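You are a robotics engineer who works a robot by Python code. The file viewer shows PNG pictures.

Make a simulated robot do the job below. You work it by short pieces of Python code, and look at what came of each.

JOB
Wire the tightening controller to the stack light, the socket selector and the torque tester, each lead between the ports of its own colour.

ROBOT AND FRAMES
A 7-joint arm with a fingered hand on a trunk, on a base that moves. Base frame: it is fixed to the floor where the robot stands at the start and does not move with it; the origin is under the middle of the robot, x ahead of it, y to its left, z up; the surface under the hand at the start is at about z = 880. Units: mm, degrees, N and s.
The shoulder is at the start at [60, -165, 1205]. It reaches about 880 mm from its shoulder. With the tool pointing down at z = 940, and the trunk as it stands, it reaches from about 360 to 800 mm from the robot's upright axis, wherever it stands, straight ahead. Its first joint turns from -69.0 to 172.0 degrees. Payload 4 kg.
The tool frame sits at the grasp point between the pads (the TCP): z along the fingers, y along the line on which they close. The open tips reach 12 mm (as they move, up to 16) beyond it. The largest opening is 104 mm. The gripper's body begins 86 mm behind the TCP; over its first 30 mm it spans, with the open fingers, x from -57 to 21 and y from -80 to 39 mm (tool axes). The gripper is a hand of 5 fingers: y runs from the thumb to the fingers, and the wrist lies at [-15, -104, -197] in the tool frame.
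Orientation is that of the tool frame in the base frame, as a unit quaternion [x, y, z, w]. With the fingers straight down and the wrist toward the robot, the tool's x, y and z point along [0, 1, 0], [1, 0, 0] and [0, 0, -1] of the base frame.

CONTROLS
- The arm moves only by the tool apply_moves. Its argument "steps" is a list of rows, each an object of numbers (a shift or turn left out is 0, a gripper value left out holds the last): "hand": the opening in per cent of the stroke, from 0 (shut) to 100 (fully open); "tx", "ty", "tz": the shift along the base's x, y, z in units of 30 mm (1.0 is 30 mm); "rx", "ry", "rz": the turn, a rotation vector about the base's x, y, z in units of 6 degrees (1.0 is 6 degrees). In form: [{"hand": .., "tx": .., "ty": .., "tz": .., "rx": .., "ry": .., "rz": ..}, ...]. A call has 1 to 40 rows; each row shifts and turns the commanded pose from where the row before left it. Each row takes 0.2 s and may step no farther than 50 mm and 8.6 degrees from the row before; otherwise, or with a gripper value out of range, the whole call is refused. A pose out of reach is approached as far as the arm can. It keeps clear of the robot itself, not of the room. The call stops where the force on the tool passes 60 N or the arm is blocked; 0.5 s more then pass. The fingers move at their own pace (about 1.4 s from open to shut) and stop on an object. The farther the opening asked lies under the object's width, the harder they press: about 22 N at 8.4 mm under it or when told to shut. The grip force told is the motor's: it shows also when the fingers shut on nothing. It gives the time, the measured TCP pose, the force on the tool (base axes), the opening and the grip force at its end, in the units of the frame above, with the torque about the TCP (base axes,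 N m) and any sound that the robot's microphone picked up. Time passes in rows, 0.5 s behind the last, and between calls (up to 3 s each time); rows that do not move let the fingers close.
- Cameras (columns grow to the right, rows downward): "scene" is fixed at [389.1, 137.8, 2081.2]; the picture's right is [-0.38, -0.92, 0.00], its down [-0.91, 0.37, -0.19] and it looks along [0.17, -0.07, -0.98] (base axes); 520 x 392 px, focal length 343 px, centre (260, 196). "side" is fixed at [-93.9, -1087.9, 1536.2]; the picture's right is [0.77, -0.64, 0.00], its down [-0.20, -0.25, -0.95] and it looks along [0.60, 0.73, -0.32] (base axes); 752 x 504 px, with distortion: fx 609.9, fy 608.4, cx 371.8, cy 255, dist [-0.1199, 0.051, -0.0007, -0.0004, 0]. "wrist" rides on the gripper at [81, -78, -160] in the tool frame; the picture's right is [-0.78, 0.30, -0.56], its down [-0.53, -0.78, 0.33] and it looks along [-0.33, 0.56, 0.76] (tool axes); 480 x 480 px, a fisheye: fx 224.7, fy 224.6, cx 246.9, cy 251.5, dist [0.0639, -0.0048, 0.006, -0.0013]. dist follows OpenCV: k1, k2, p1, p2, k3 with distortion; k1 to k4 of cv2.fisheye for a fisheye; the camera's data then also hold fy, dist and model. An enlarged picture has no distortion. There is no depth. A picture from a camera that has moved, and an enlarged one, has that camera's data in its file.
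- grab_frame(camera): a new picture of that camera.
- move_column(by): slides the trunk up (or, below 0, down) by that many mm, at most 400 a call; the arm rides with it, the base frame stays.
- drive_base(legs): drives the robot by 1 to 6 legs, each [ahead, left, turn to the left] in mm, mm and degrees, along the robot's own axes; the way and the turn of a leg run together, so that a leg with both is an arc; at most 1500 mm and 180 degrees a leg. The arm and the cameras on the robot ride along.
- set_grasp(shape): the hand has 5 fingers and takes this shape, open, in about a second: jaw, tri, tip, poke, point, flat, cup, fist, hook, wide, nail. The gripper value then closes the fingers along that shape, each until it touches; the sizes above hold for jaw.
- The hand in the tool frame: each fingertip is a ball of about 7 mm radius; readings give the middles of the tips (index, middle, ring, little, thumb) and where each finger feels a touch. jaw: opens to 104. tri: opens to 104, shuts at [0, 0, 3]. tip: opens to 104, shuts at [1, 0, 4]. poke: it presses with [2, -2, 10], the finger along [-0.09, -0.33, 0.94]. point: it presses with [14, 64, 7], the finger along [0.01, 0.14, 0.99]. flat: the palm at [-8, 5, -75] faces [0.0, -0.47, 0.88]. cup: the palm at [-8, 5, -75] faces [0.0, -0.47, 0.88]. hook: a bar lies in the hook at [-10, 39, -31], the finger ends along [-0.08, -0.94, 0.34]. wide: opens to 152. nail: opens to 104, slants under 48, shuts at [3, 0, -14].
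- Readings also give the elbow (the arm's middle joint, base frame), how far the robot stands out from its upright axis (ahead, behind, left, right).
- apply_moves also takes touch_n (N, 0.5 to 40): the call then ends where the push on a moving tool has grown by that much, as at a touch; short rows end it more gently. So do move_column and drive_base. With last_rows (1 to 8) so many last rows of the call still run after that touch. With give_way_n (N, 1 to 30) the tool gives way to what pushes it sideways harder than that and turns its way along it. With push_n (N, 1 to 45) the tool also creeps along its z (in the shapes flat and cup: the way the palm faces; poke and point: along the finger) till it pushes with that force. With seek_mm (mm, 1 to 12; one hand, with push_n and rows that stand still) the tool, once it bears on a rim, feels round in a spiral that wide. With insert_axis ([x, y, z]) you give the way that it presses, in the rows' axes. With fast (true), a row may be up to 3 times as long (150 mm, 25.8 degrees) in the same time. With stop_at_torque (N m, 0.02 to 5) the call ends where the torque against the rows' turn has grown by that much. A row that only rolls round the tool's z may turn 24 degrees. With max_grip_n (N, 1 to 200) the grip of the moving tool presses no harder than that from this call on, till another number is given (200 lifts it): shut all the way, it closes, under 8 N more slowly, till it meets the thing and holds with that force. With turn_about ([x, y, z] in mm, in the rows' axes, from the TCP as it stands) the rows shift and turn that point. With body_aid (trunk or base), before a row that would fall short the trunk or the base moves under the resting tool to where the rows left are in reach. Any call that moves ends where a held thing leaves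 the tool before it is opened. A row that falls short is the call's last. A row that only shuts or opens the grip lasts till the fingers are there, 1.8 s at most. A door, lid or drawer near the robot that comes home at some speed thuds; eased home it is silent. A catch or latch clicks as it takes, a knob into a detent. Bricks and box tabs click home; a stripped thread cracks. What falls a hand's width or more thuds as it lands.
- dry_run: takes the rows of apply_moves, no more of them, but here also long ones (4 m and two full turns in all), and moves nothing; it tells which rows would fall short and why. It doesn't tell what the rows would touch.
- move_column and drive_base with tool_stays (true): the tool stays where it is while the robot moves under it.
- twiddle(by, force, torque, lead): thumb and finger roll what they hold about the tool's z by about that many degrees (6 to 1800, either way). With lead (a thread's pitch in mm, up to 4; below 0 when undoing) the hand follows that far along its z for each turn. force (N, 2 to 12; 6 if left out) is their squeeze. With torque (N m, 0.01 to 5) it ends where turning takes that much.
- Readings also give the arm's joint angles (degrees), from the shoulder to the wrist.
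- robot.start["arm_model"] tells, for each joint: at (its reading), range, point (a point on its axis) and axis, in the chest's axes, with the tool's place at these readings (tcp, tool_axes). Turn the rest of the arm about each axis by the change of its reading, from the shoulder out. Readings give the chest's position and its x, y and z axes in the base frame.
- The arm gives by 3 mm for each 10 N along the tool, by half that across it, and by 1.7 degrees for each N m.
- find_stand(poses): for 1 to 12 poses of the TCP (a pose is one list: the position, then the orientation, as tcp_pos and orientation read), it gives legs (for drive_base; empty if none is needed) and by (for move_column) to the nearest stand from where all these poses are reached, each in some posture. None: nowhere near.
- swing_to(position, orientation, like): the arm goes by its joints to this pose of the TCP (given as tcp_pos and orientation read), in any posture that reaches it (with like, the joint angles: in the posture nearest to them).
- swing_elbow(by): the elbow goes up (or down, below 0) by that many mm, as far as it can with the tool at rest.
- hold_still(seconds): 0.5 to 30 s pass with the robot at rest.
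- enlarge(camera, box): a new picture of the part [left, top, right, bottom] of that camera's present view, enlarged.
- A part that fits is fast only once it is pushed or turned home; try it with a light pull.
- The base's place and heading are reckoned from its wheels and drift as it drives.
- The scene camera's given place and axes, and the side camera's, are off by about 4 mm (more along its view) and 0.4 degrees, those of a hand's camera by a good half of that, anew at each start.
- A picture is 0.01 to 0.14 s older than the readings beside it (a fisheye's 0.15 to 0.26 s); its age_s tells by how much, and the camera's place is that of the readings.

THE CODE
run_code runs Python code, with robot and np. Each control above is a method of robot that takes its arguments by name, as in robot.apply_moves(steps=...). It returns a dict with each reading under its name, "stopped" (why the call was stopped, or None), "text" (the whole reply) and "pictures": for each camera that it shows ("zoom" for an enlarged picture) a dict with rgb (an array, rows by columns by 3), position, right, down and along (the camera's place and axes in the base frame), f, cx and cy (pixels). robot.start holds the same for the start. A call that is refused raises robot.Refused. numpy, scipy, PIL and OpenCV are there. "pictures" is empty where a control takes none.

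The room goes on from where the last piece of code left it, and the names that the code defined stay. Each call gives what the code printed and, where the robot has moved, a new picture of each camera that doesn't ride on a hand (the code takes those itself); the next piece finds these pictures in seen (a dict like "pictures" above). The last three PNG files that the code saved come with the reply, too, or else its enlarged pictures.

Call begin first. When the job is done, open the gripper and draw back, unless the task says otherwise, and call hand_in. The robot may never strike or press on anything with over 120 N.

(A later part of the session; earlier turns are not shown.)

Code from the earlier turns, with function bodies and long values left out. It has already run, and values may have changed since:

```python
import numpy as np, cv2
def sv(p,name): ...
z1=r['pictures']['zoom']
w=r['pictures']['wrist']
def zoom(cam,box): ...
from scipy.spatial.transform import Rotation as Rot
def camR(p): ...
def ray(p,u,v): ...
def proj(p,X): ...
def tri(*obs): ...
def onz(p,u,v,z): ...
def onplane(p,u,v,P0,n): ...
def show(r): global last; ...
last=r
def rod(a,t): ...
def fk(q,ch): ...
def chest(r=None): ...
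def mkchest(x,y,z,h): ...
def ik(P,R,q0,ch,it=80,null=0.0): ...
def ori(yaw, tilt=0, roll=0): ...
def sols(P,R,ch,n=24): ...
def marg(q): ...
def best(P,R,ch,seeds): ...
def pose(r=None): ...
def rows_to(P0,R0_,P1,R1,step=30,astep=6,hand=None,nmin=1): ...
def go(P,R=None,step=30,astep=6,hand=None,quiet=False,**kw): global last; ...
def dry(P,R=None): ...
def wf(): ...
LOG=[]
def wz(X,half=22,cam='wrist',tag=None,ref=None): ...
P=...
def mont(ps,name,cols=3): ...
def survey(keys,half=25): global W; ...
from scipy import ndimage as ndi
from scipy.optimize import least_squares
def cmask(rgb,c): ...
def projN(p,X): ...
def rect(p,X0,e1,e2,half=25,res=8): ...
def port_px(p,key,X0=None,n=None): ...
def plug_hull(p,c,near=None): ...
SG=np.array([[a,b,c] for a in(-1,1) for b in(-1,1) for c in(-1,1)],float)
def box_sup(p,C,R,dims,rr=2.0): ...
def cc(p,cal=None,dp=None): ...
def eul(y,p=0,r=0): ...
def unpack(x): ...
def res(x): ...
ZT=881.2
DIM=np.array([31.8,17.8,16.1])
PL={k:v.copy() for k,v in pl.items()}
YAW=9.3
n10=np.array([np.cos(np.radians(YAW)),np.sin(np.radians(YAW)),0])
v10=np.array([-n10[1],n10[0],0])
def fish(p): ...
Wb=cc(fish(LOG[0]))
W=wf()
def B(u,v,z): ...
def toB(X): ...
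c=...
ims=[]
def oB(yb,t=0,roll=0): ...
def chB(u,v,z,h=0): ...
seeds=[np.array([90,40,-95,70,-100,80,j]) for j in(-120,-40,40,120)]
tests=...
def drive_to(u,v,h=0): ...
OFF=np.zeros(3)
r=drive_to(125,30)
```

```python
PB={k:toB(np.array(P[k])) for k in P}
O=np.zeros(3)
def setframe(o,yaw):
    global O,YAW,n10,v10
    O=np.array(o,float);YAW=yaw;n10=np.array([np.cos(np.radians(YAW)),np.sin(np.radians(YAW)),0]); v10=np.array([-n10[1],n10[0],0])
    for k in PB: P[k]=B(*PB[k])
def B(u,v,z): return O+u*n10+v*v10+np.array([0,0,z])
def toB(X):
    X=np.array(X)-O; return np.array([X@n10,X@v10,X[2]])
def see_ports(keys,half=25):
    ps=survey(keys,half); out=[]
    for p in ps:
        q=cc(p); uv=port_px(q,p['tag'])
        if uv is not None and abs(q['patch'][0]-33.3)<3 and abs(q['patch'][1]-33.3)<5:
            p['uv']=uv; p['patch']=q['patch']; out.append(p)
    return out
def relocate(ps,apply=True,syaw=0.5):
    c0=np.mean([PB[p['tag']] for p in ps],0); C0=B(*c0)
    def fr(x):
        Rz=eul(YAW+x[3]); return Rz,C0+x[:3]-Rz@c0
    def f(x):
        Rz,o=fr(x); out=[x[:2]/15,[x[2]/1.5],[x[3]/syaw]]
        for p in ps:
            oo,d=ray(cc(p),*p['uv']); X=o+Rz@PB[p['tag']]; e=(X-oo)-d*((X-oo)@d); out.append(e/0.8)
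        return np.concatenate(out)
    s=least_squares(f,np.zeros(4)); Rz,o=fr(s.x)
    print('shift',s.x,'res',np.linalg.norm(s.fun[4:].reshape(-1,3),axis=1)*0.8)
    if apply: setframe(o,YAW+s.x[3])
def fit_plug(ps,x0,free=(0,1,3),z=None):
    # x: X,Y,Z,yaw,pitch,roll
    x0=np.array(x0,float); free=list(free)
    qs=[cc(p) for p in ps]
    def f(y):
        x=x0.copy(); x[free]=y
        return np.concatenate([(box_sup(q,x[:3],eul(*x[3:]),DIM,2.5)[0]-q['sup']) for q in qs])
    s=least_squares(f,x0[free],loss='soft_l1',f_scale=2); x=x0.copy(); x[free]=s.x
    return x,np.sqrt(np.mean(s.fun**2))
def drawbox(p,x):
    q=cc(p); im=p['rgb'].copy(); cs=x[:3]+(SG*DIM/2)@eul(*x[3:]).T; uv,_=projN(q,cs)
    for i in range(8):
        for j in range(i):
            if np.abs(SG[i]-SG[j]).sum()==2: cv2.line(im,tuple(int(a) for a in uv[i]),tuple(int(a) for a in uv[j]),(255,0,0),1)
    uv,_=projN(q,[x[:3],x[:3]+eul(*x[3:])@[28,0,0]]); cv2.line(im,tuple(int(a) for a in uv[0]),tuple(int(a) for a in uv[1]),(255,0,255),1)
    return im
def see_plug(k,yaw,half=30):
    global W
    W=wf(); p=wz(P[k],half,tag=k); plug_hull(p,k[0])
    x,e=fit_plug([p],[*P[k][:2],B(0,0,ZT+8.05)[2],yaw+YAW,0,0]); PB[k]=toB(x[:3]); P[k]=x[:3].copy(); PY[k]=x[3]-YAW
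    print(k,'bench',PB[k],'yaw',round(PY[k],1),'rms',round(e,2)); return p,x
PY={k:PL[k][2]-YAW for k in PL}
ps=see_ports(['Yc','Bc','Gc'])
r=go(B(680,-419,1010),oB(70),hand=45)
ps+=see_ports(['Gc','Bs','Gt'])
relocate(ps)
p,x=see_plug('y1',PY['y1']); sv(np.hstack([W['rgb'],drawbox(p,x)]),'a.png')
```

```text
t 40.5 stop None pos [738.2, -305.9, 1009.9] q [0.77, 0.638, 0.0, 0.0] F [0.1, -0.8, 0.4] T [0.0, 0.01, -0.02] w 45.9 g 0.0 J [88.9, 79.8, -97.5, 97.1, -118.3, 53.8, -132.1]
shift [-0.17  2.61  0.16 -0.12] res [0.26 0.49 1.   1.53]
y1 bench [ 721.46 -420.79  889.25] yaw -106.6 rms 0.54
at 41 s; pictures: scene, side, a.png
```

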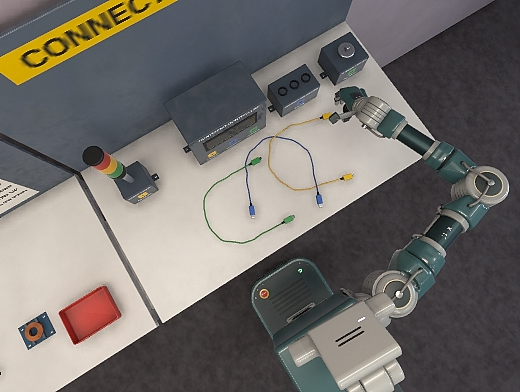

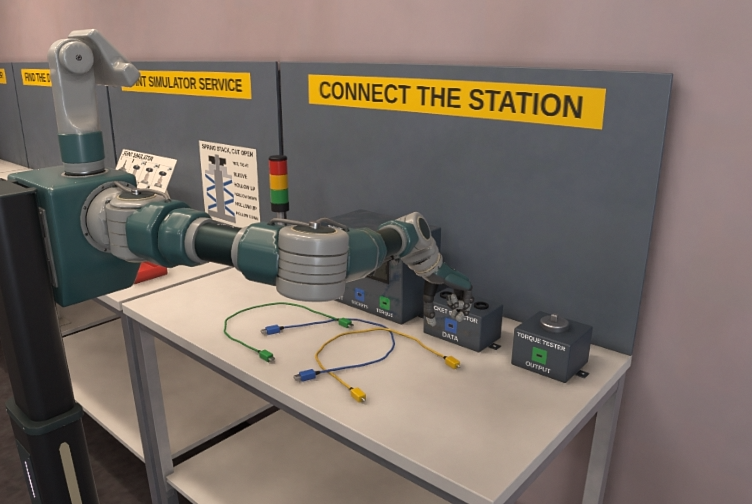

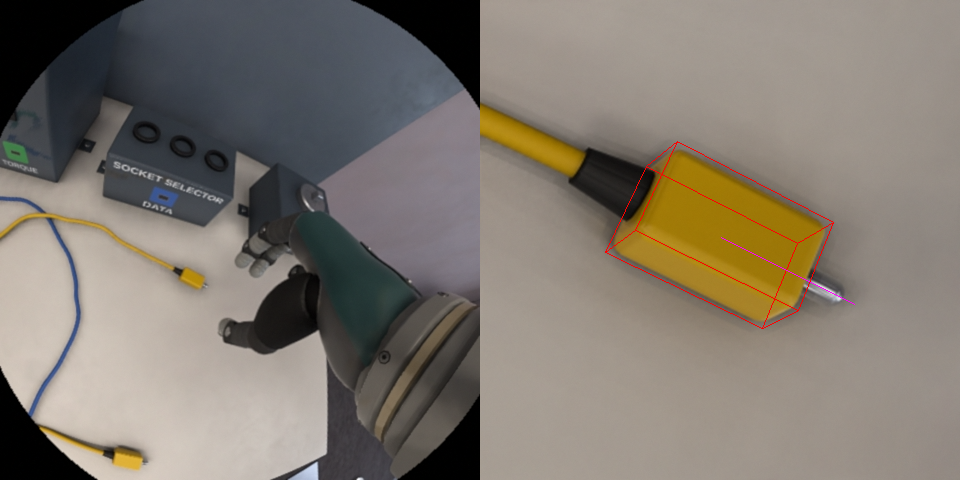

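```python
R=oB(PY['y1']+180,0)
r=go(P['y1']+[0,0,40],R,hand=38)
p,x=see_plug('y1',PY['y1'],35)
R=oB(PY['y1']+180,0)
r=go(P['y1']+[0,0,12],R)
r=go(P['y1']+[0,0,-2],R,step=2,touch_n=3)
print(r['text'])
W=wf(); p=wz(P['y1'],50,tag='y1'); sv(np.hstack([W['rgb'],p['rgb']]),'a.png')
sv(wz(P['y1']+[0,0,10],20,'side'),'b.png')
```

```text
t 41.9 stop None pos [778.3, -294.3, 931.1] q [0.753, 0.658, -0.001, 0.001] F [-0.3, 0.3, 0.0] T [0.02, -0.01, 0.04] w 39.0 g 0.1 J [81.7, 69.9, -102.8, 83.9, -120.2, 40.1, -131.0]
y1 bench [ 720.07 -420.9   889.25] yaw -106.3 rms 1.28
t 42.7 stop None pos [776.9, -298.2, 900.0] q [0.75, 0.661, 0.0, 0.0] F [0.5, 0.1, 0.4] T [-0.03, -0.01, -0.01] w 39.0 g 0.1 J [78.2, 68.4, -103.4, 81.2, -121.7, 36.0, -129.7]
t 44.6 stop stopped in row 7: the force on the tool changed by as much as was asked; the commanded pose now lies on the row's line, as far along as the tool got pos [777.7, -296.4, 892.4] q [0.75, 0.662, 0.0, -0.001] F [1.2, -0.8, 0.7] T [-0.03, 0.02, 0.0] w 39.0 g 0.1 J [77.2, 67.7, -103.4, 80.4, -122.3, 35.2, -129.0]
time_s: 44.6
tcp_pos: [777.7, -296.4, 892.4]
orientation: [0.75, 0.662, 0.0, -0.001]
contact_force: [1.2, -0.8, 0.7]
ft_torque: [-0.03, 0.02, 0.0]
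width: 39.0
grasp_force: 0.1
shape: tri
fingertips: [[9.4, 26.9, 4.0], [-8.4, 27.1, 4.0], [-24.8, -7.7, -55.4], [-36.0, -7.3, -62.3], [0.1, -28.0, 3.3]]
touch: [-, -, -, -, [3.7, -30.8, 11.3]]
joint angles: [77.2, 67.7, -103.4, 80.4, -122.3, 35.2, -129.0]
elbow: [392.6, -385.7, 1231.7]
joints allow a turn about the tool's z of: [120.0, -10.0]
trunk travel left (down, up): [-763.0, 147.0]
robot x, y, heading: [117.0, 48.8, 9.2]
stands out: [654.0, 240.0, 240.0, 541.0]
chest position: [124.3, 43.7, 1267.3]
chest axes: [[0.9874, 0.1583, -0.0022], [-0.1583, 0.9874, 0.0039], [0.0028, -0.0035, 1.0]]
stopped in row 7: the force on the tool changed by as much as was asked; the commanded pose now lies on the row's line, as far along as the tool got
at 45 s; pictures: scene, side, a.png, b.png
```

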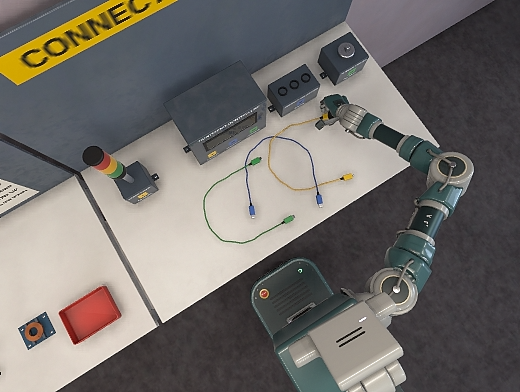

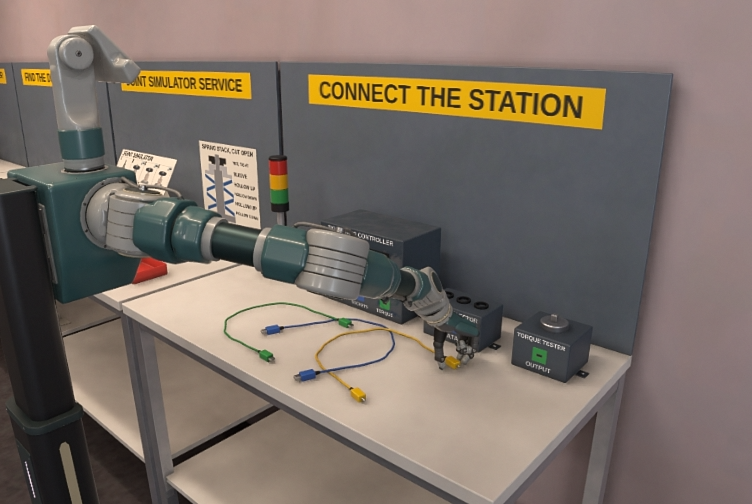

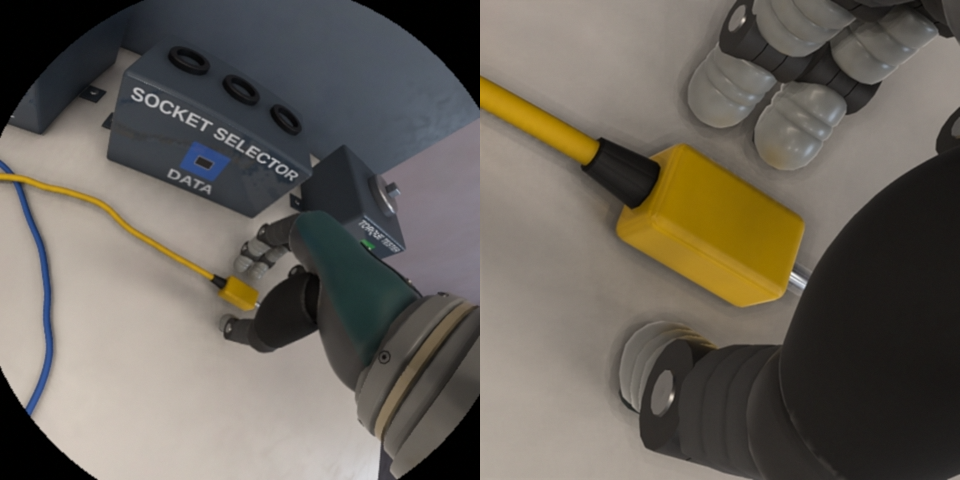

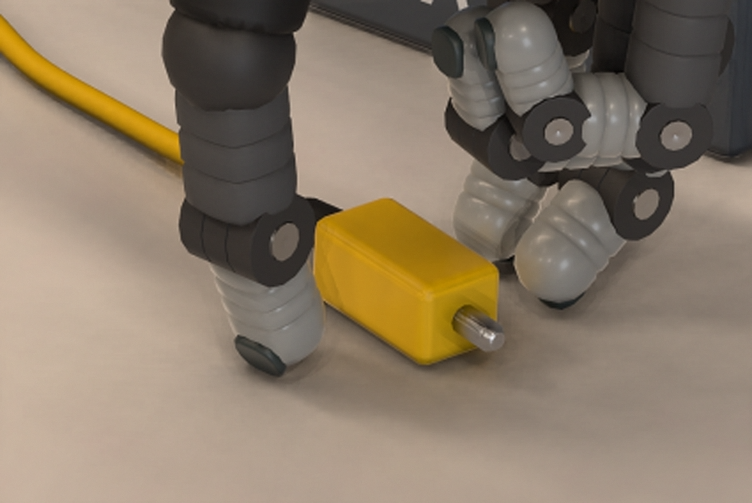

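```python
def rel(dx=0,dy=0,dz=0,n=1,hand=None,quiet=False,**kw):
    global last
    row={'tx':dx/30/n,'ty':dy/30/n,'tz':dz/30/n}
    if hand is not None: row['hand']=hand
    r=robot.apply_moves(steps=[{k:float(v) for k,v in row.items()} for i in range(n)],**kw); last=r
    if not quiet or r['stopped']: show(r)
    return r
def tips(): print(last['fingertips'],last.get('touch'))
rel(dz=1.5)
r=rel(hand=22); r=rel(hand=0); tips()
a=wz(P['y1']+[0,0,10],20,'side')
r=rel(dz=24,n=3); tips()
W=wf(); p=wz(pose()[0],50,tag='y1'); sv(np.hstack([W['rgb'],p['rgb']]),'a.png')
sv(np.hstack([a['rgb'],wz(pose()[0],20,'side')['rgb']]),'b.png')
```

```text
t 45.0 stop None pos [777.5, -296.5, 893.1] q [0.75, 0.661, 0.0, 0.001] F [0.0, 0.2, -0.6] T [-0.01, 0.0, -0.01] w 39.0 g 0.1 J [77.3, 67.9, -103.4, 80.6, -122.4, 35.3, -129.0]
t 46.3 stop None pos [777.6, -296.1, 893.3] q [0.749, 0.662, 0.0, 0.0] F [-0.2, 0.2, 0.0] T [-0.01, 0.04, -0.01] w 21.4 g 0.1 J [77.3, 67.9, -103.4, 80.6, -122.4, 35.3, -129.0]
t 47.2 stop None pos [777.6, -296.3, 893.1] q [0.75, 0.661, 0.0, 0.0] F [-0.2, -0.3, -0.1] T [-0.01, 0.0, 0.0] w 14.2 g 22.3 J [77.3, 67.9, -103.4, 80.6, -122.4, 35.3, -129.0]
[[8.1, 11.5, 4.0], [-8.7, 12.8, 3.8], [-24.2, -6.6, -56.7], [-36.6, -7.3, -63.8], [-0.7, -15.0, 2.5]] [[8.4, 7.3, 3.3], [-8.7, 7.8, 3.8], None, None, [0.1, -10.7, 3.1]]
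t 48.2 stop None pos [778.1, -296.3, 916.9] q [0.748, 0.664, 0.0, -0.001] F [0.3, -0.4, -0.1] T [0.02, 0.0, 0.01] w 12.4 g 22.7 J [79.7, 69.3, -102.4, 82.5, -120.1, 38.1, -132.0]
[[8.3, 13.1, 4.2], [-9.0, 13.2, 3.3], [-25.2, -5.5, -63.7], [-37.1, -6.5, -68.7], [0.0, -14.0, 2.7]] [[8.6, 8.1, 4.1], [-8.4, 8.3, 3.4], None, None, [0.1, -10.2, 3.5]]
at 48 s; pictures: scene, side, a.png, b.png
```

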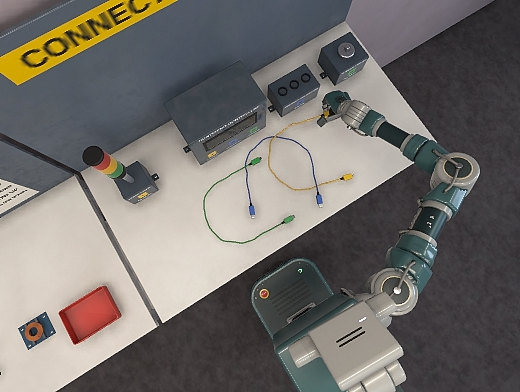

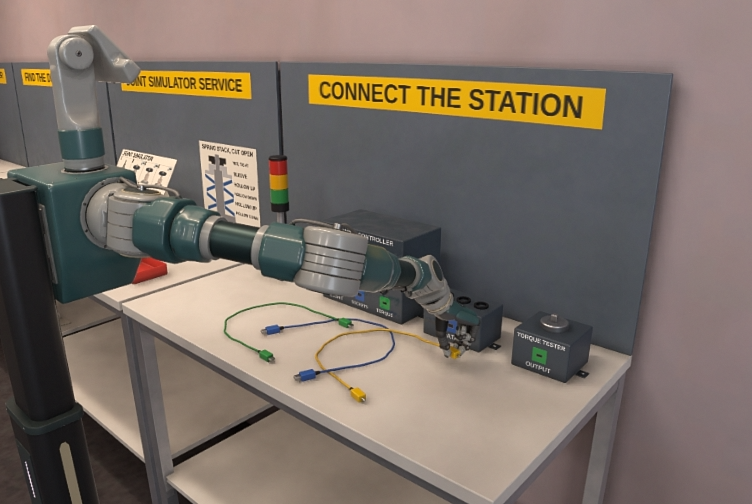

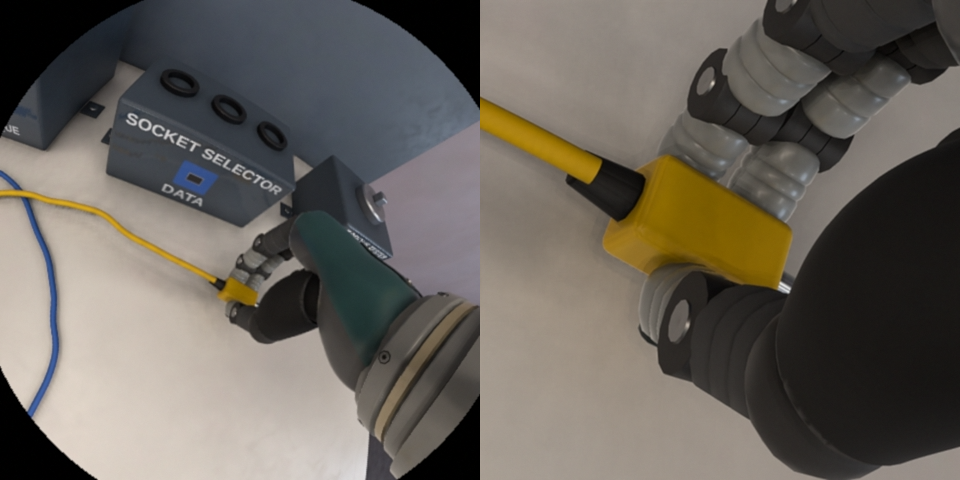

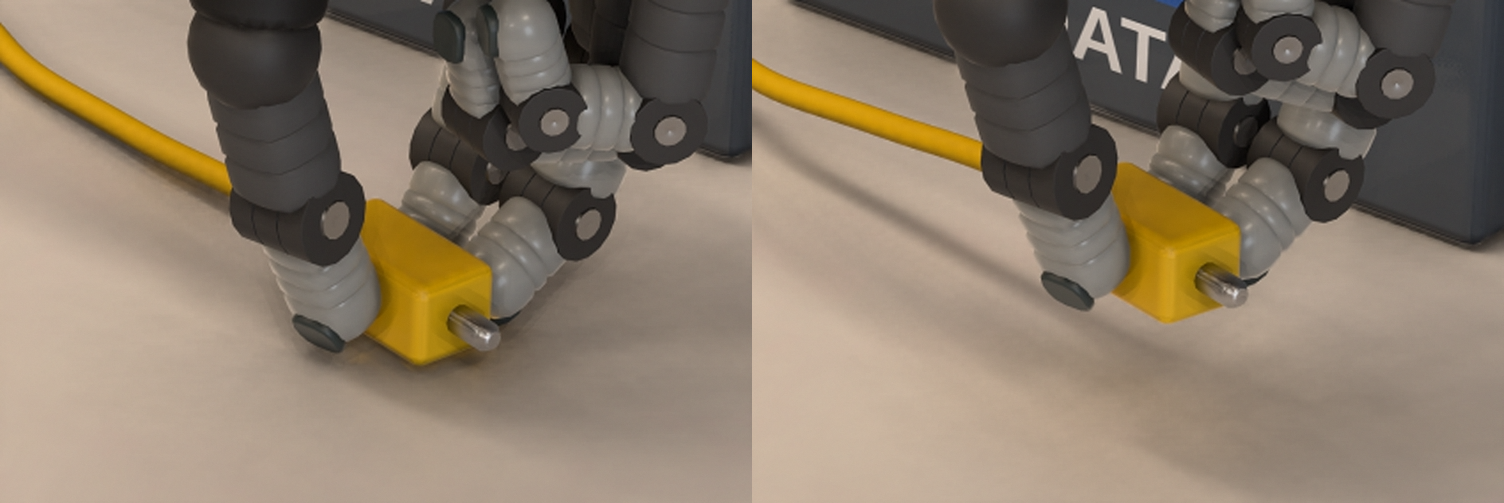

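```python
def contour_pts(p,c):
    m=cmask(p['rgb'],c); m=ndi.binary_opening(m,iterations=2); lab,nn=ndi.label(m)
    dt=ndi.distance_transform_edt(m); m=lab==lab.flat[np.argmax(dt)]
    return m
def fit_held(p,c,x0,prior=None,verbose=True):
    # x in the tool frame of the picture: pos(3), rotvec deg(3) applied on R0
    plug_hull(p,c); q=cc(p); tp,tR=p['tcp']; C0,R0_=x0
    def mk(y): return C0+y[:3], Rot.from_rotvec(y[3:],degrees=True).as_matrix()@R0_
    def f(y):
        C,R=mk(y); e=box_sup(q,tp+tR@C,tR@R,DIM,2.5)[0]-p['sup']
        e=np.where(e>0,np.sign(e)*np.sqrt(np.log1p((e/1.5)**2))*1.5,e)
        return np.r_[e,y[:3]/np.array(prior or [2,2,2]),y[3:]/15]
    s=least_squares(f,np.zeros(6)); C,R=mk(s.x)
    if verbose: print('held',C,'rot',s.x[3:],'rms',np.sqrt(np.mean(s.fun[:36]**2)).round(2))
    return C,R
def drawheld(p,C,R):
    tp,tR=p['tcp']; a=Rot.from_matrix(tR@R).as_euler('ZYX',degrees=True)
    return drawbox(p,np.r_[tp+tR@C,a[0],-a[1],a[2]])
tp,tR=pose()
Rh0=oB(0,0).T@eul(YAW+180)
C,Rh=fit_held(p,'y',(np.array([0,-1,3.8]),Rh0))
sv(drawheld(p,C,Rh),'a.png')
```

```text
held [-0.5   0.16  3.49] rot [ 2.04 -4.42  1.06] rms 1.64
at 48 s; pictures: a.png
```

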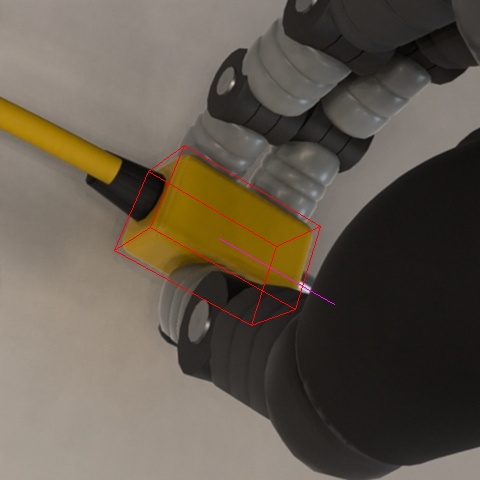

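```python
Y0=9.3; n0=np.array([np.cos(np.radians(Y0)),np.sin(np.radians(Y0)),0]); v0=np.array([-n0[1],n0[0],0])
SCOFF=np.zeros(3)
# offset of the scene camera from plugs seen in z1
pts={'g1':(243,189),'g2':(304,297),'b1':(236,281),'b2':(362,260),'y1':(376,105),'y2':(414,219)}
dd=np.array([onz(z1,*uv,ZT+10)[:2]-PL[k][:2] for k,uv in pts.items()]); print(dd); SCOFF[:2]=dd.mean(0)
def topmap(name='m.png',pic=None,z=885):
    pic=pic or [zoom('scene',[100,95,300,290]),zoom('scene',[230,50,440,250])]
    s=1.1; vs=400-np.arange(int(1100*s))/s; us=900-np.arange(int(520*s))/s
    V,U=np.meshgrid(vs,us); X=U[...,None]*n0+V[...,None]*v0+np.array([0,0,z])+SCOFF
    out=np.zeros(V.shape+(3,),np.uint8)
    for q in pic:
        uv,_=projN(q,X); uv=uv.reshape(V.shape+(2,)).astype(np.float32)
        im=cv2.remap(q['rgb'],uv[...,0]-.5,uv[...,1]-.5,cv2.INTER_CUBIC); ok=(uv[...,0]>2)&(uv[...,0]<q['rgb'].shape[1]-2)&(uv[...,1]>2)&(uv[...,1]<q['rgb'].shape[0]-2)
        out[ok]=im[ok]
    o2=out.copy()
    for v in range(400,-701,-100):
        x=int((400-v)*s); cv2.line(o2,(x,0),(x,o2.shape[0]),(255,0,0),1); cv2.putText(out,str(v),(x+2,o2.shape[0]-5),0,0.45,(255,80,80),1);cv2.putText(o2,str(v),(x+2,o2.shape[0]-5),0,0.45,(255,80,80),1)
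    for u in range(400,900,100):
        y=int((900-u)*s); cv2.line(o2,(0,y),(o2.shape[1],y),(255,0,0),1); cv2.putText(out,str(u),(2,y-3),0,0.45,(255,80,80),1);cv2.putText(o2,str(u),(2,y-3),0,0.45,(255,80,80),1)
    sv(cv2.addWeighted(out,0.7,o2,0.3,0),name)
topmap()
```

```text
[[-1.88  5.3 ]
 [-0.28  4.05]
 [-3.14  4.97]
 [-0.71  3.81]
 [ 0.1   6.33]
 [-0.98  5.58]]
at 48 s; pictures: m.png
```

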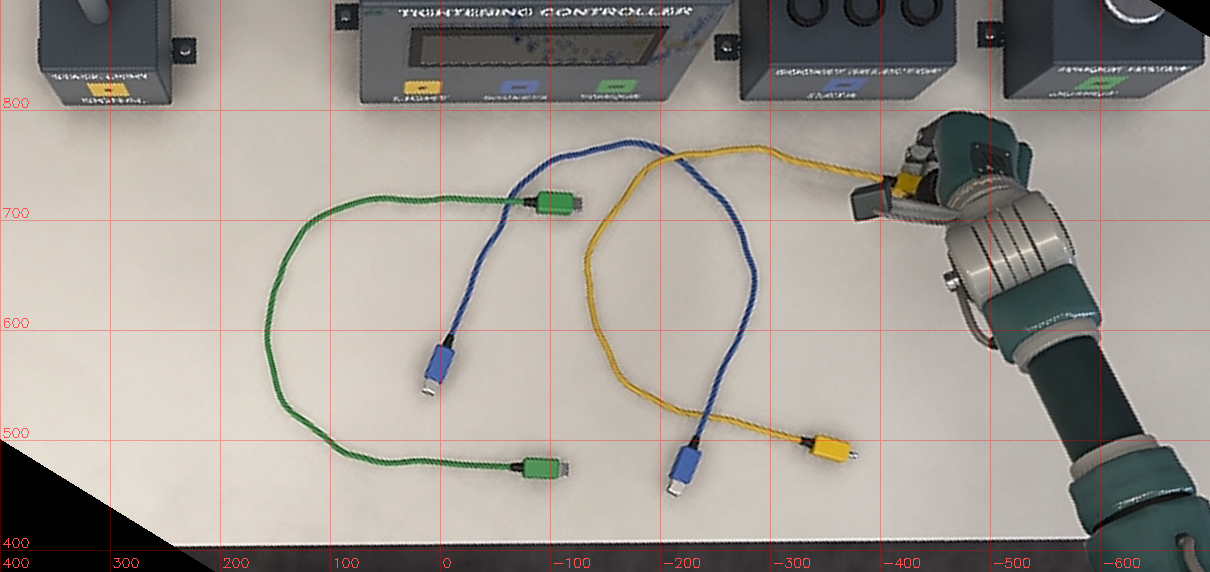

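```python
r=go(B(690,-380,1020),oB(75),step=20)
r=go(B(640,-130,1050),oB(100),step=20)
r=go(B(590,80,1010),oB(135),step=20); tips()
W=wf(); sv(W,'a.png')
```

```text
t 49.9 stop None pos [742.0, -259.9, 1020.7] q [0.742, 0.67, 0.002, 0.002] F [0.6, 0.1, -0.6] T [-0.02, 0.02, 0.02] w 12.4 g 21.5 J [88.4, 76.7, -96.3, 99.7, -119.2, 54.7, -131.4]
t 53.1 stop None pos [653.9, -22.5, 1050.0] q [0.581, 0.814, -0.002, -0.002] F [0.4, 0.5, -0.7] T [-0.01, -0.01, 0.01] w 11.6 g 21.8 J [89.2, 61.2, -93.9, 122.6, -124.1, 65.1, -120.4]
t 55.9 stop None pos [567.0, 178.3, 1011.5] q [0.308, 0.951, 0.0, 0.001] F [-0.1, -1.0, -1.2] T [-0.08, 0.0, -0.02] w 11.5 g 22.2 J [87.2, 34.5, -95.9, 120.0, -123.7, 58.3, -129.9]
[[7.7, 12.4, 3.8], [-9.0, 13.3, 4.3], [-25.3, -4.1, -64.9], [-36.7, -6.7, -71.1], [0.0, -14.0, 2.7]] [[7.6, 8.1, 4.2], [-8.7, 8.6, 3.4], None, None, [0.1, -10.3, 3.4]]
at 56 s; pictures: scene, side, a.png
```

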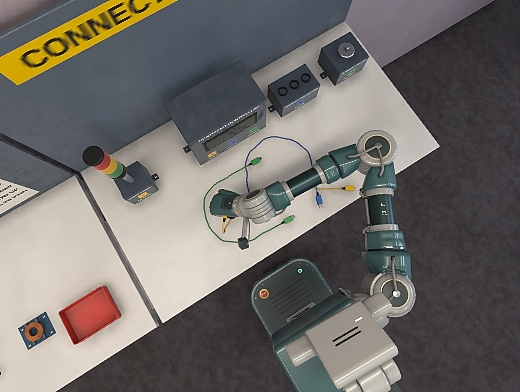

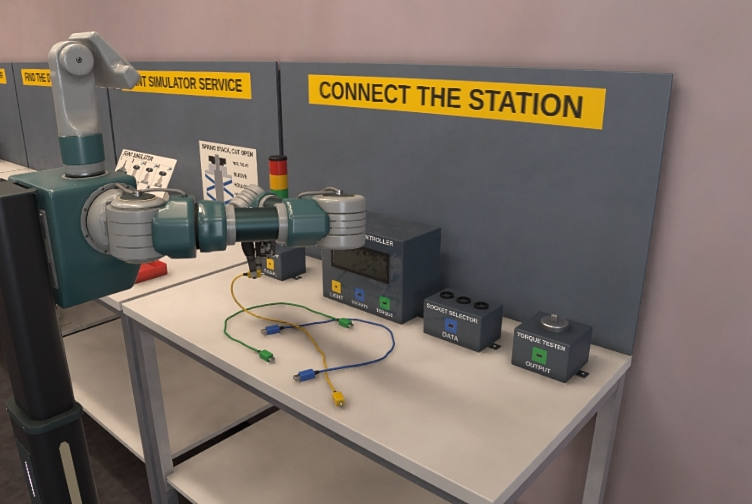

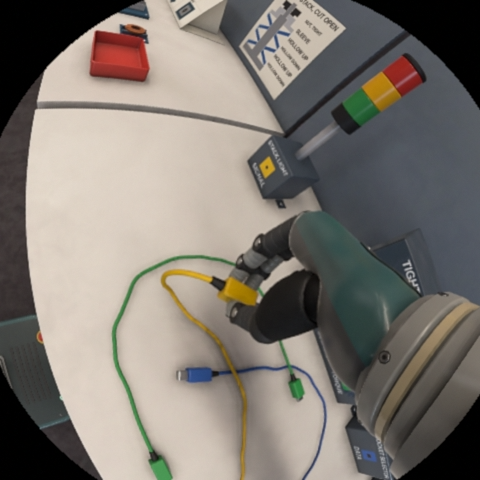

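```python
topmap()
pYs=see_ports(['Ys']); print([ (p['uv'],p['patch']) for p in pYs])
W=wf(); p=wz(pose()[0],50,tag='y1'); C,Rh=fit_held(p,'y',(np.array([0,-1,3.8]),Rh0))
sv(np.hstack([drawheld(p,C,Rh),wz(B(470,-330,890),40,'side')['rgb'][:480]]),'a.png')
```

```text
[(array([215.77, 283.6 ]), (np.float64(33.125), np.float64(33.125), np.float64(0.30772312763197895), np.float64(-0.1671995561820392)))]
held [-0.97 -0.98  4.86] rot [ 3.64 -3.36  0.81] rms 1.57
at 56 s; pictures: m.png, a.png
```

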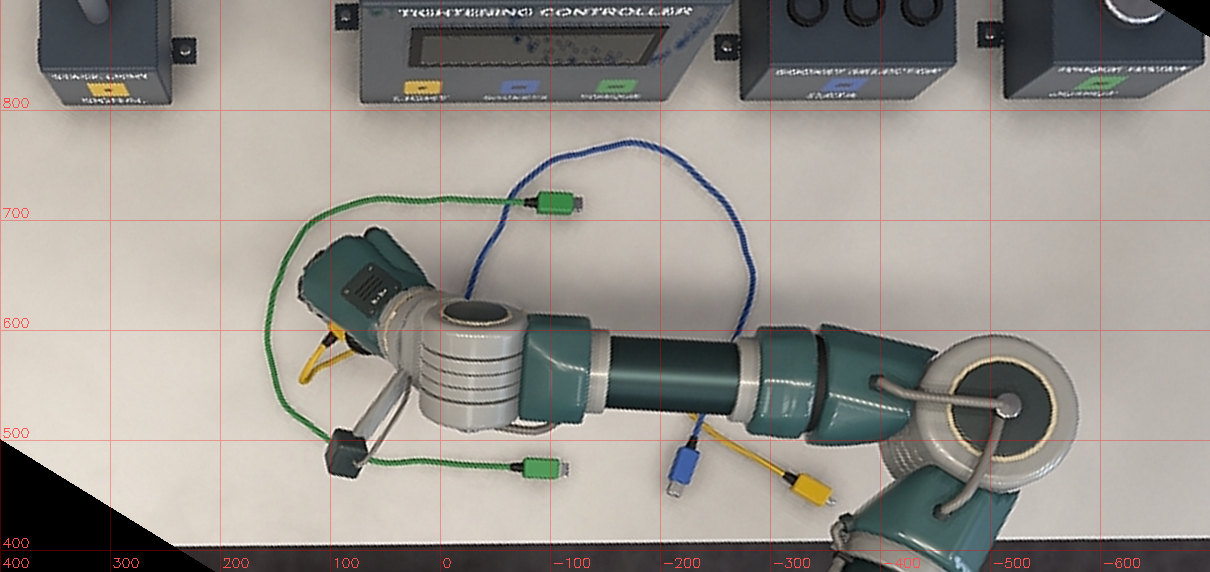

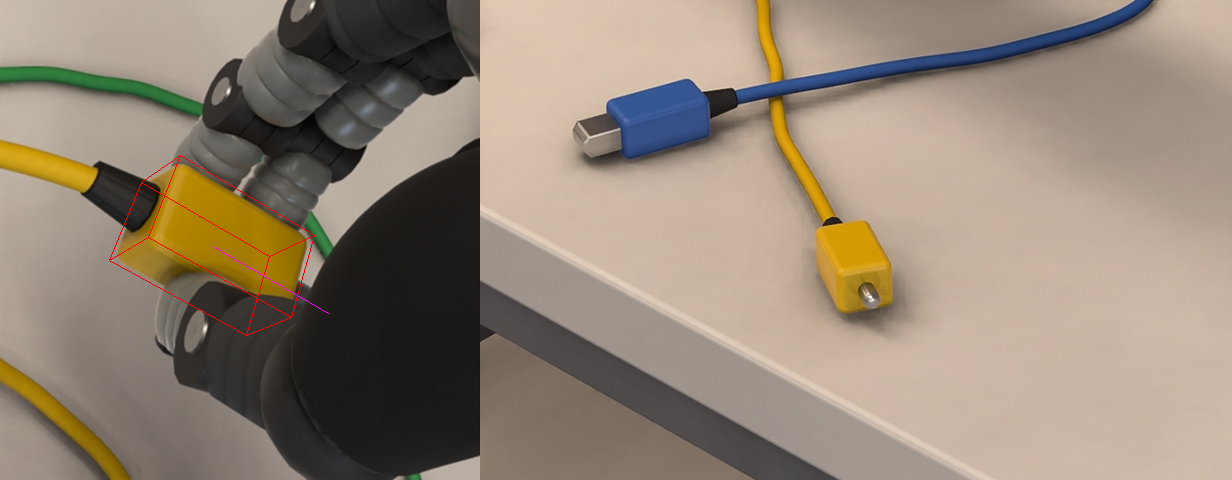

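```python
r=go(B(635,85,930),oB(135),step=15)
r=go(B(645,75,900),oB(135),step=10)
r=rel(dz=-12,n=6,touch_n=2.5); tips()
W=wf(); sv(W,'a.png')
```

```text
t 58.3 stop None pos [613.5, 189.3, 930.3] q [0.309, 0.951, 0.002, -0.001] F [-0.1, 0.3, 0.1] T [0.03, 0.04, 0.02] w 11.5 g 22.2 J [79.1, 30.7, -100.3, 105.9, -129.5, 48.0, -135.1]
t 59.7 stop None pos [622.8, 181.4, 898.9] q [0.309, 0.951, 0.002, -0.001] F [1.1, -0.3, 0.5] T [0.01, 0.04, 0.0] w 11.9 g 21.5 J [76.4, 31.0, -101.5, 102.4, -131.3, 44.4, -136.8]
t 61.5 stop stopped in row 6: the force on the tool changed by as much as was asked; the commanded pose now lies on the row's line, as far along as the tool got pos [625.3, 180.1, 892.1] q [0.309, 0.951, 0.002, -0.001] F [0.2, 0.1, 1.4] T [0.02, 0.02, 0.04] w 12.1 g 22.6 J [75.6, 30.8, -101.7, 101.5, -131.9, 43.7, -137.0]
[[7.7, 12.4, 3.8], [-8.7, 12.4, 3.1], [-25.3, -4.1, -64.9], [-36.7, -6.7, -71.1], [0.4, -14.6, 1.8]] [[7.8, 8.1, 4.5], [-8.6, 7.7, 2.3], None, None, [0.2, -10.1, 2.5]]
at 61 s; pictures: scene, side, a.png
```

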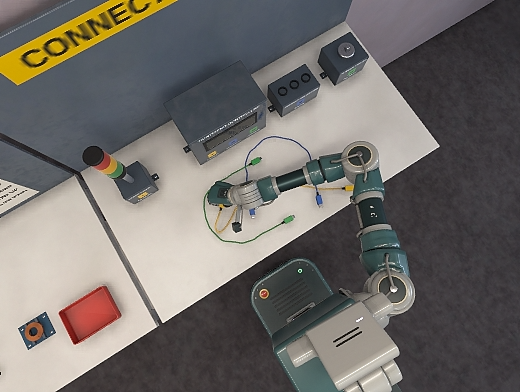

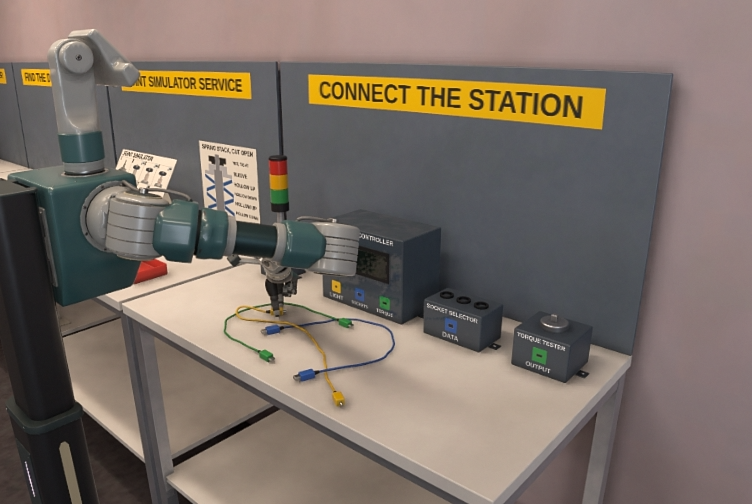

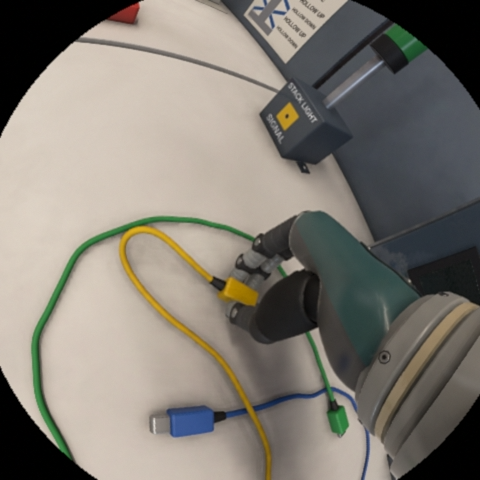

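```python
pYs+=see_ports(['Ys'])
rel(dz=1)
rel(hand=20,quiet=True); rel(hand=30,quiet=True); r=rel(hand=45)
W=wf(); W_a=W
r=rel(dz=70,n=4)
W=wf(); sv(np.hstack([W_a['rgb'],W['rgb']]),'a.png')
sv(wz(B(620,50,900),50,'side'),'b.png')
X,e=tri(*[(cc(p),*p['uv']) for p in pYs]); print(toB(X),e)
```

```text
t 61.9 stop None pos [624.6, 182.7, 893.1] q [0.309, 0.951, 0.001, -0.001] F [-0.3, -0.1, -0.4] T [0.04, 0.03, -0.02] w 12.1 g 21.9 J [75.8, 30.7, -101.7, 101.7, -131.7, 43.9, -136.9]
t 65.2 stop None pos [624.6, 182.6, 893.4] q [0.309, 0.951, 0.002, 0.0] F [0.1, 0.0, 0.2] T [-0.01, 0.02, 0.0] w 45.7 g 0.0 J [75.8, 30.7, -101.7, 101.7, -131.8, 43.9, -136.9]
t 66.7 stop None pos [624.3, 180.8, 963.9] q [0.304, 0.953, -0.002, 0.0] F [-0.1, 0.2, 0.9] T [0.01, 0.0, -0.03] w 46.2 g 0.0 J [83.3, 32.2, -99.1, 106.6, -122.6, 49.3, -139.3]
[802.12 287.33 927.63] [0.16 0.16]
at 67 s; pictures: scene, side, a.png, b.png
```

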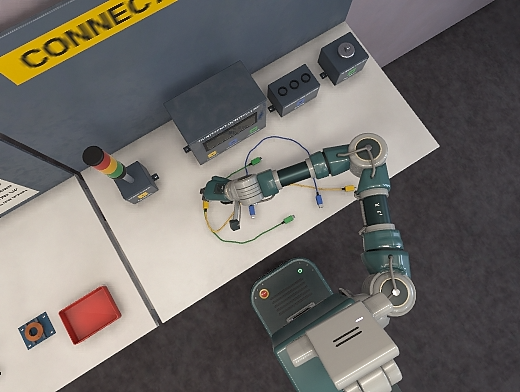

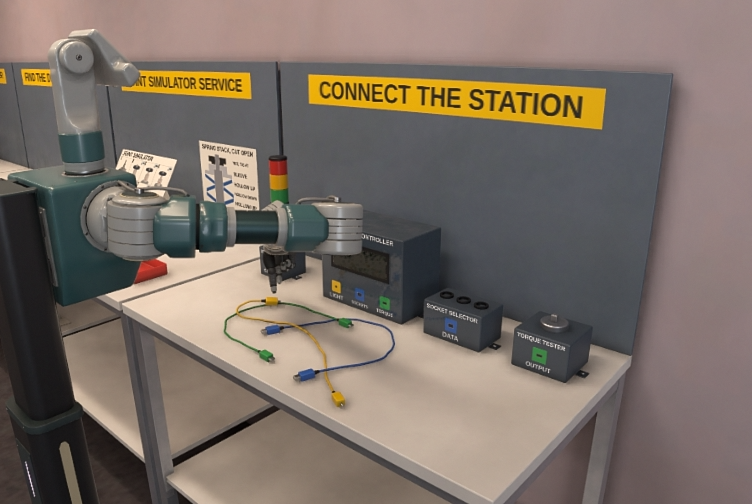

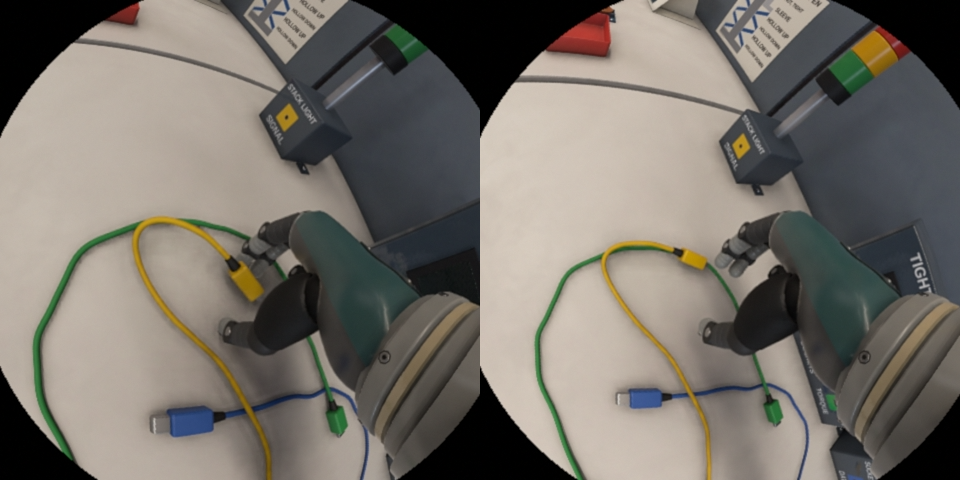

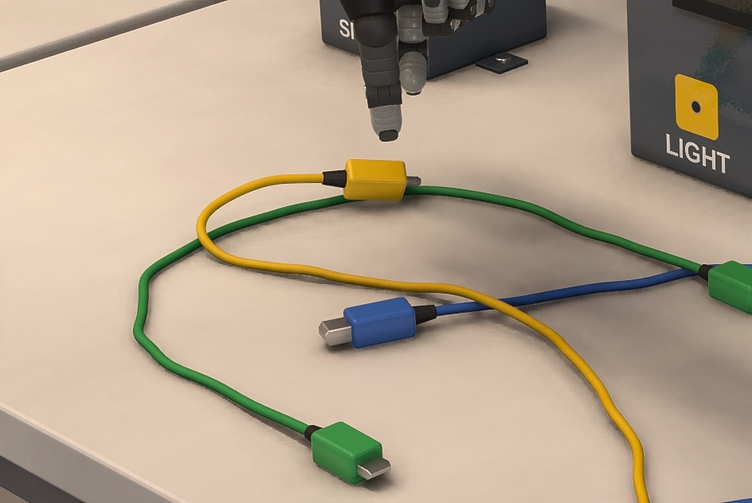

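```python
PB['Ys']=np.array([802.5,287.5,926.5]); P['Ys']=B(*PB['Ys'])
X=onz(cc(W),692-480,258,892); P['y1']=X; print(toB(X))
pa=wz(X,30,tag='y1'); plug_hull(pa,'y')
r=go(B(640,60,1010),oB(70))
W=wf(); pb=wz(X,30,tag='y1'); plug_hull(pb,'y')
r=go(B(640,90,1020),oB(0,15))
W=wf(); pc=wz(X,30,tag='y1'); plug_hull(pc,'y')
best_=None
for roll in(0,30,60,90,120,150):
    x,e=fit_plug([pa,pb,pc],[*X,YAW-35,0,roll],free=range(6)); print(toB(x[:3]),x[3:]-[YAW,0,0],round(e,2))
    if best_ is None or e<best_[1]: best_=(x,e)
x=best_[0]
sv(np.hstack([drawbox(p,x) for p in(pa,pb,pc)]),'a.png'); sv(W,'b.png')
```

```text
[671.31 127.2  891.84]
t 69.3 stop None pos [620.9, 166.1, 1009.3] q [0.772, 0.636, 0.003, -0.003] F [0.7, 0.4, 0.4] T [-0.03, 0.01, 0.01] w 46.2 g 0.0 J [82.3, 19.7, -91.2, 109.1, -133.5, 100.6, -73.1]
t 72.4 stop None pos [617.8, 195.3, 1020.0] q [0.989, 0.079, 0.125, -0.005] F [0.0, -0.3, -0.4] T [0.01, 0.02, 0.02] w 46.2 g 0.1 J [86.8, -1.0, -99.7, 83.4, -108.6, 116.5, -2.8]
[670.79 124.9  894.66] [-29.72 -12.86  23.84] 11.61
[670.79 124.9  894.66] [-29.72 -12.85  23.84] 11.61
[670.79 124.9  894.65] [-29.72 -12.88  23.83] 11.61
[670.72 124.99 894.57] [-29.29 -10.39 118.53] 11.5
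[670.72 124.99 894.57] [-29.29 -10.39 118.53] 11.5
[670.72 124.99 894.57] [-29.29 -10.39 118.53] 11.5
at 72 s; pictures: scene, side, a.png, b.png
```

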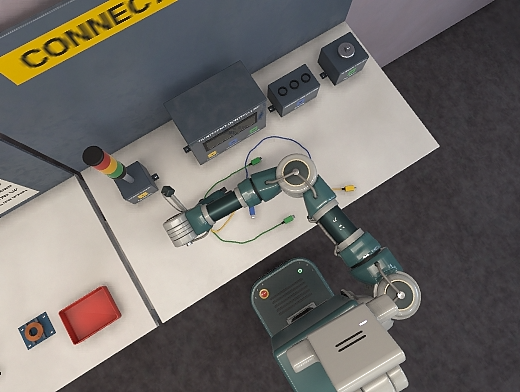

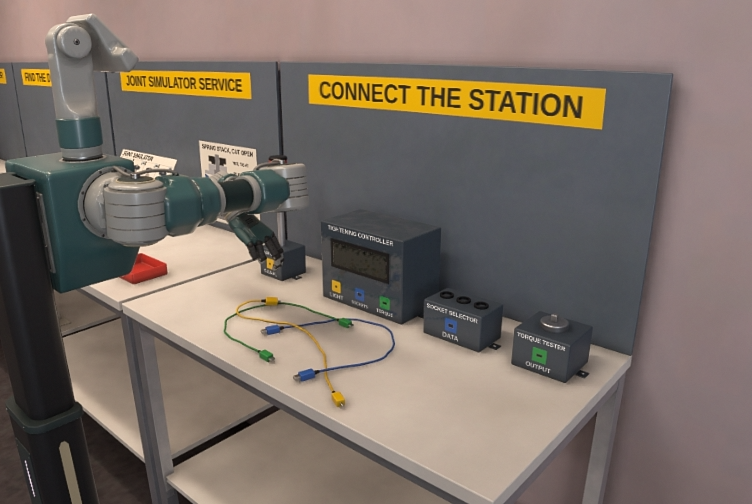

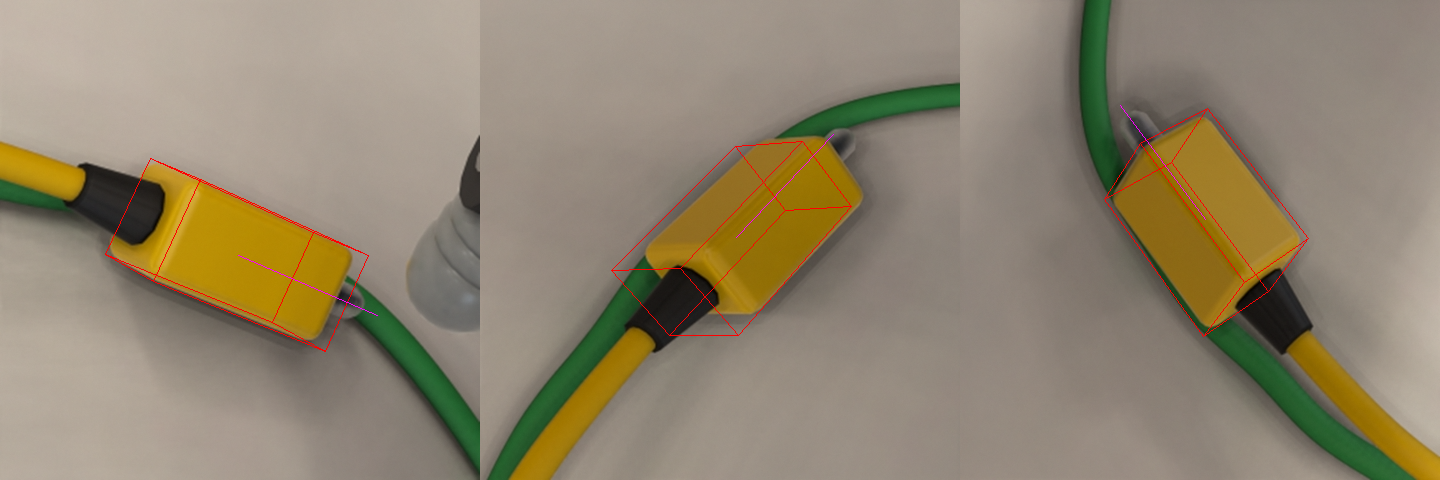

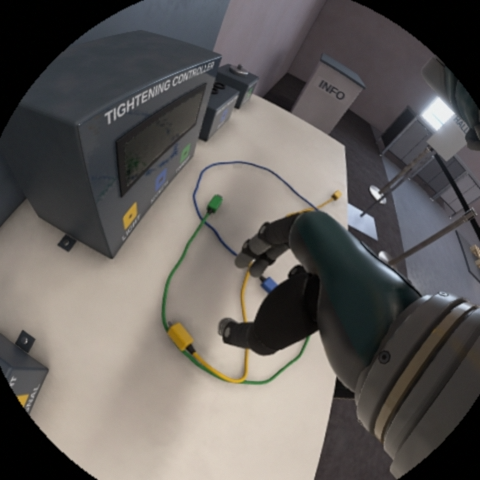

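```python
r=robot.hold_still(seconds=0.5); show(r)
W=wf(); pd_=wz(X,30,tag='y1'); plug_hull(pd_,'y')
print(pc['position'],pd_['position'],pc['cx'],pd_['cx'],pc['cy'],pd_['cy'],np.abs(pc['sup']-pd_['sup']).max())
for ps_ in([pa,pd_],[pb,pd_],[pa,pb],[pd_]):
    for roll in(30,120):
        x,e=fit_plug(ps_,[*X,YAW-35,0,roll],free=range(6)); print([p['id'] for p in ps_],toB(x[:3]),x[3:]-[YAW,0,0],round(e,2))
sv(np.hstack([pb['mask'].astype(np.uint8)*255,pd_['mask'].astype(np.uint8)*255]),'a.png')
sv(wz(X,12,'side'),'b.png')
```

```text
t 72.9 stop None pos [617.8, 195.2, 1019.9] q [0.989, 0.079, 0.125, -0.005] F [-0.1, 0.3, -0.2] T [0.01, 0.01, 0.01] w 46.2 g 0.0 J [86.8, -1.0, -99.6, 83.4, -108.6, 116.5, -2.8]
[ 644.8  280.3 1194.9] [ 644.8  280.3 1194.8] 701.8 707.3 -365.3 -364.1 6.919868488827007
[49, 52] [670.63 125.09 893.67] [-29.42 -13.16  27.09] 3.64
[49, 52] [670.51 125.37 894.  ] [-28.53 -12.38 118.07] 2.58
[50, 52] [671.74 124.07 901.87] [-33.21 -18.09  32.54] 7.74
[50, 52] [671.65 124.04 902.18] [-33.63  -5.9  116.43] 7.84
[49, 50] [672.01 124.21 893.92] [-23.92 -25.63  26.92] 13.89
[49, 50] [671.15 124.64 894.64] [-25.14 -21.17 116.35] 13.6
[52] [670.93 124.96 894.96] [-28.88  -8.    19.67] 0.65
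[52] [670.97 125.   895.4 ] [-29.02  -9.38 118.03] 0.39
at 73 s; pictures: scene, side, a.png, b.png
```

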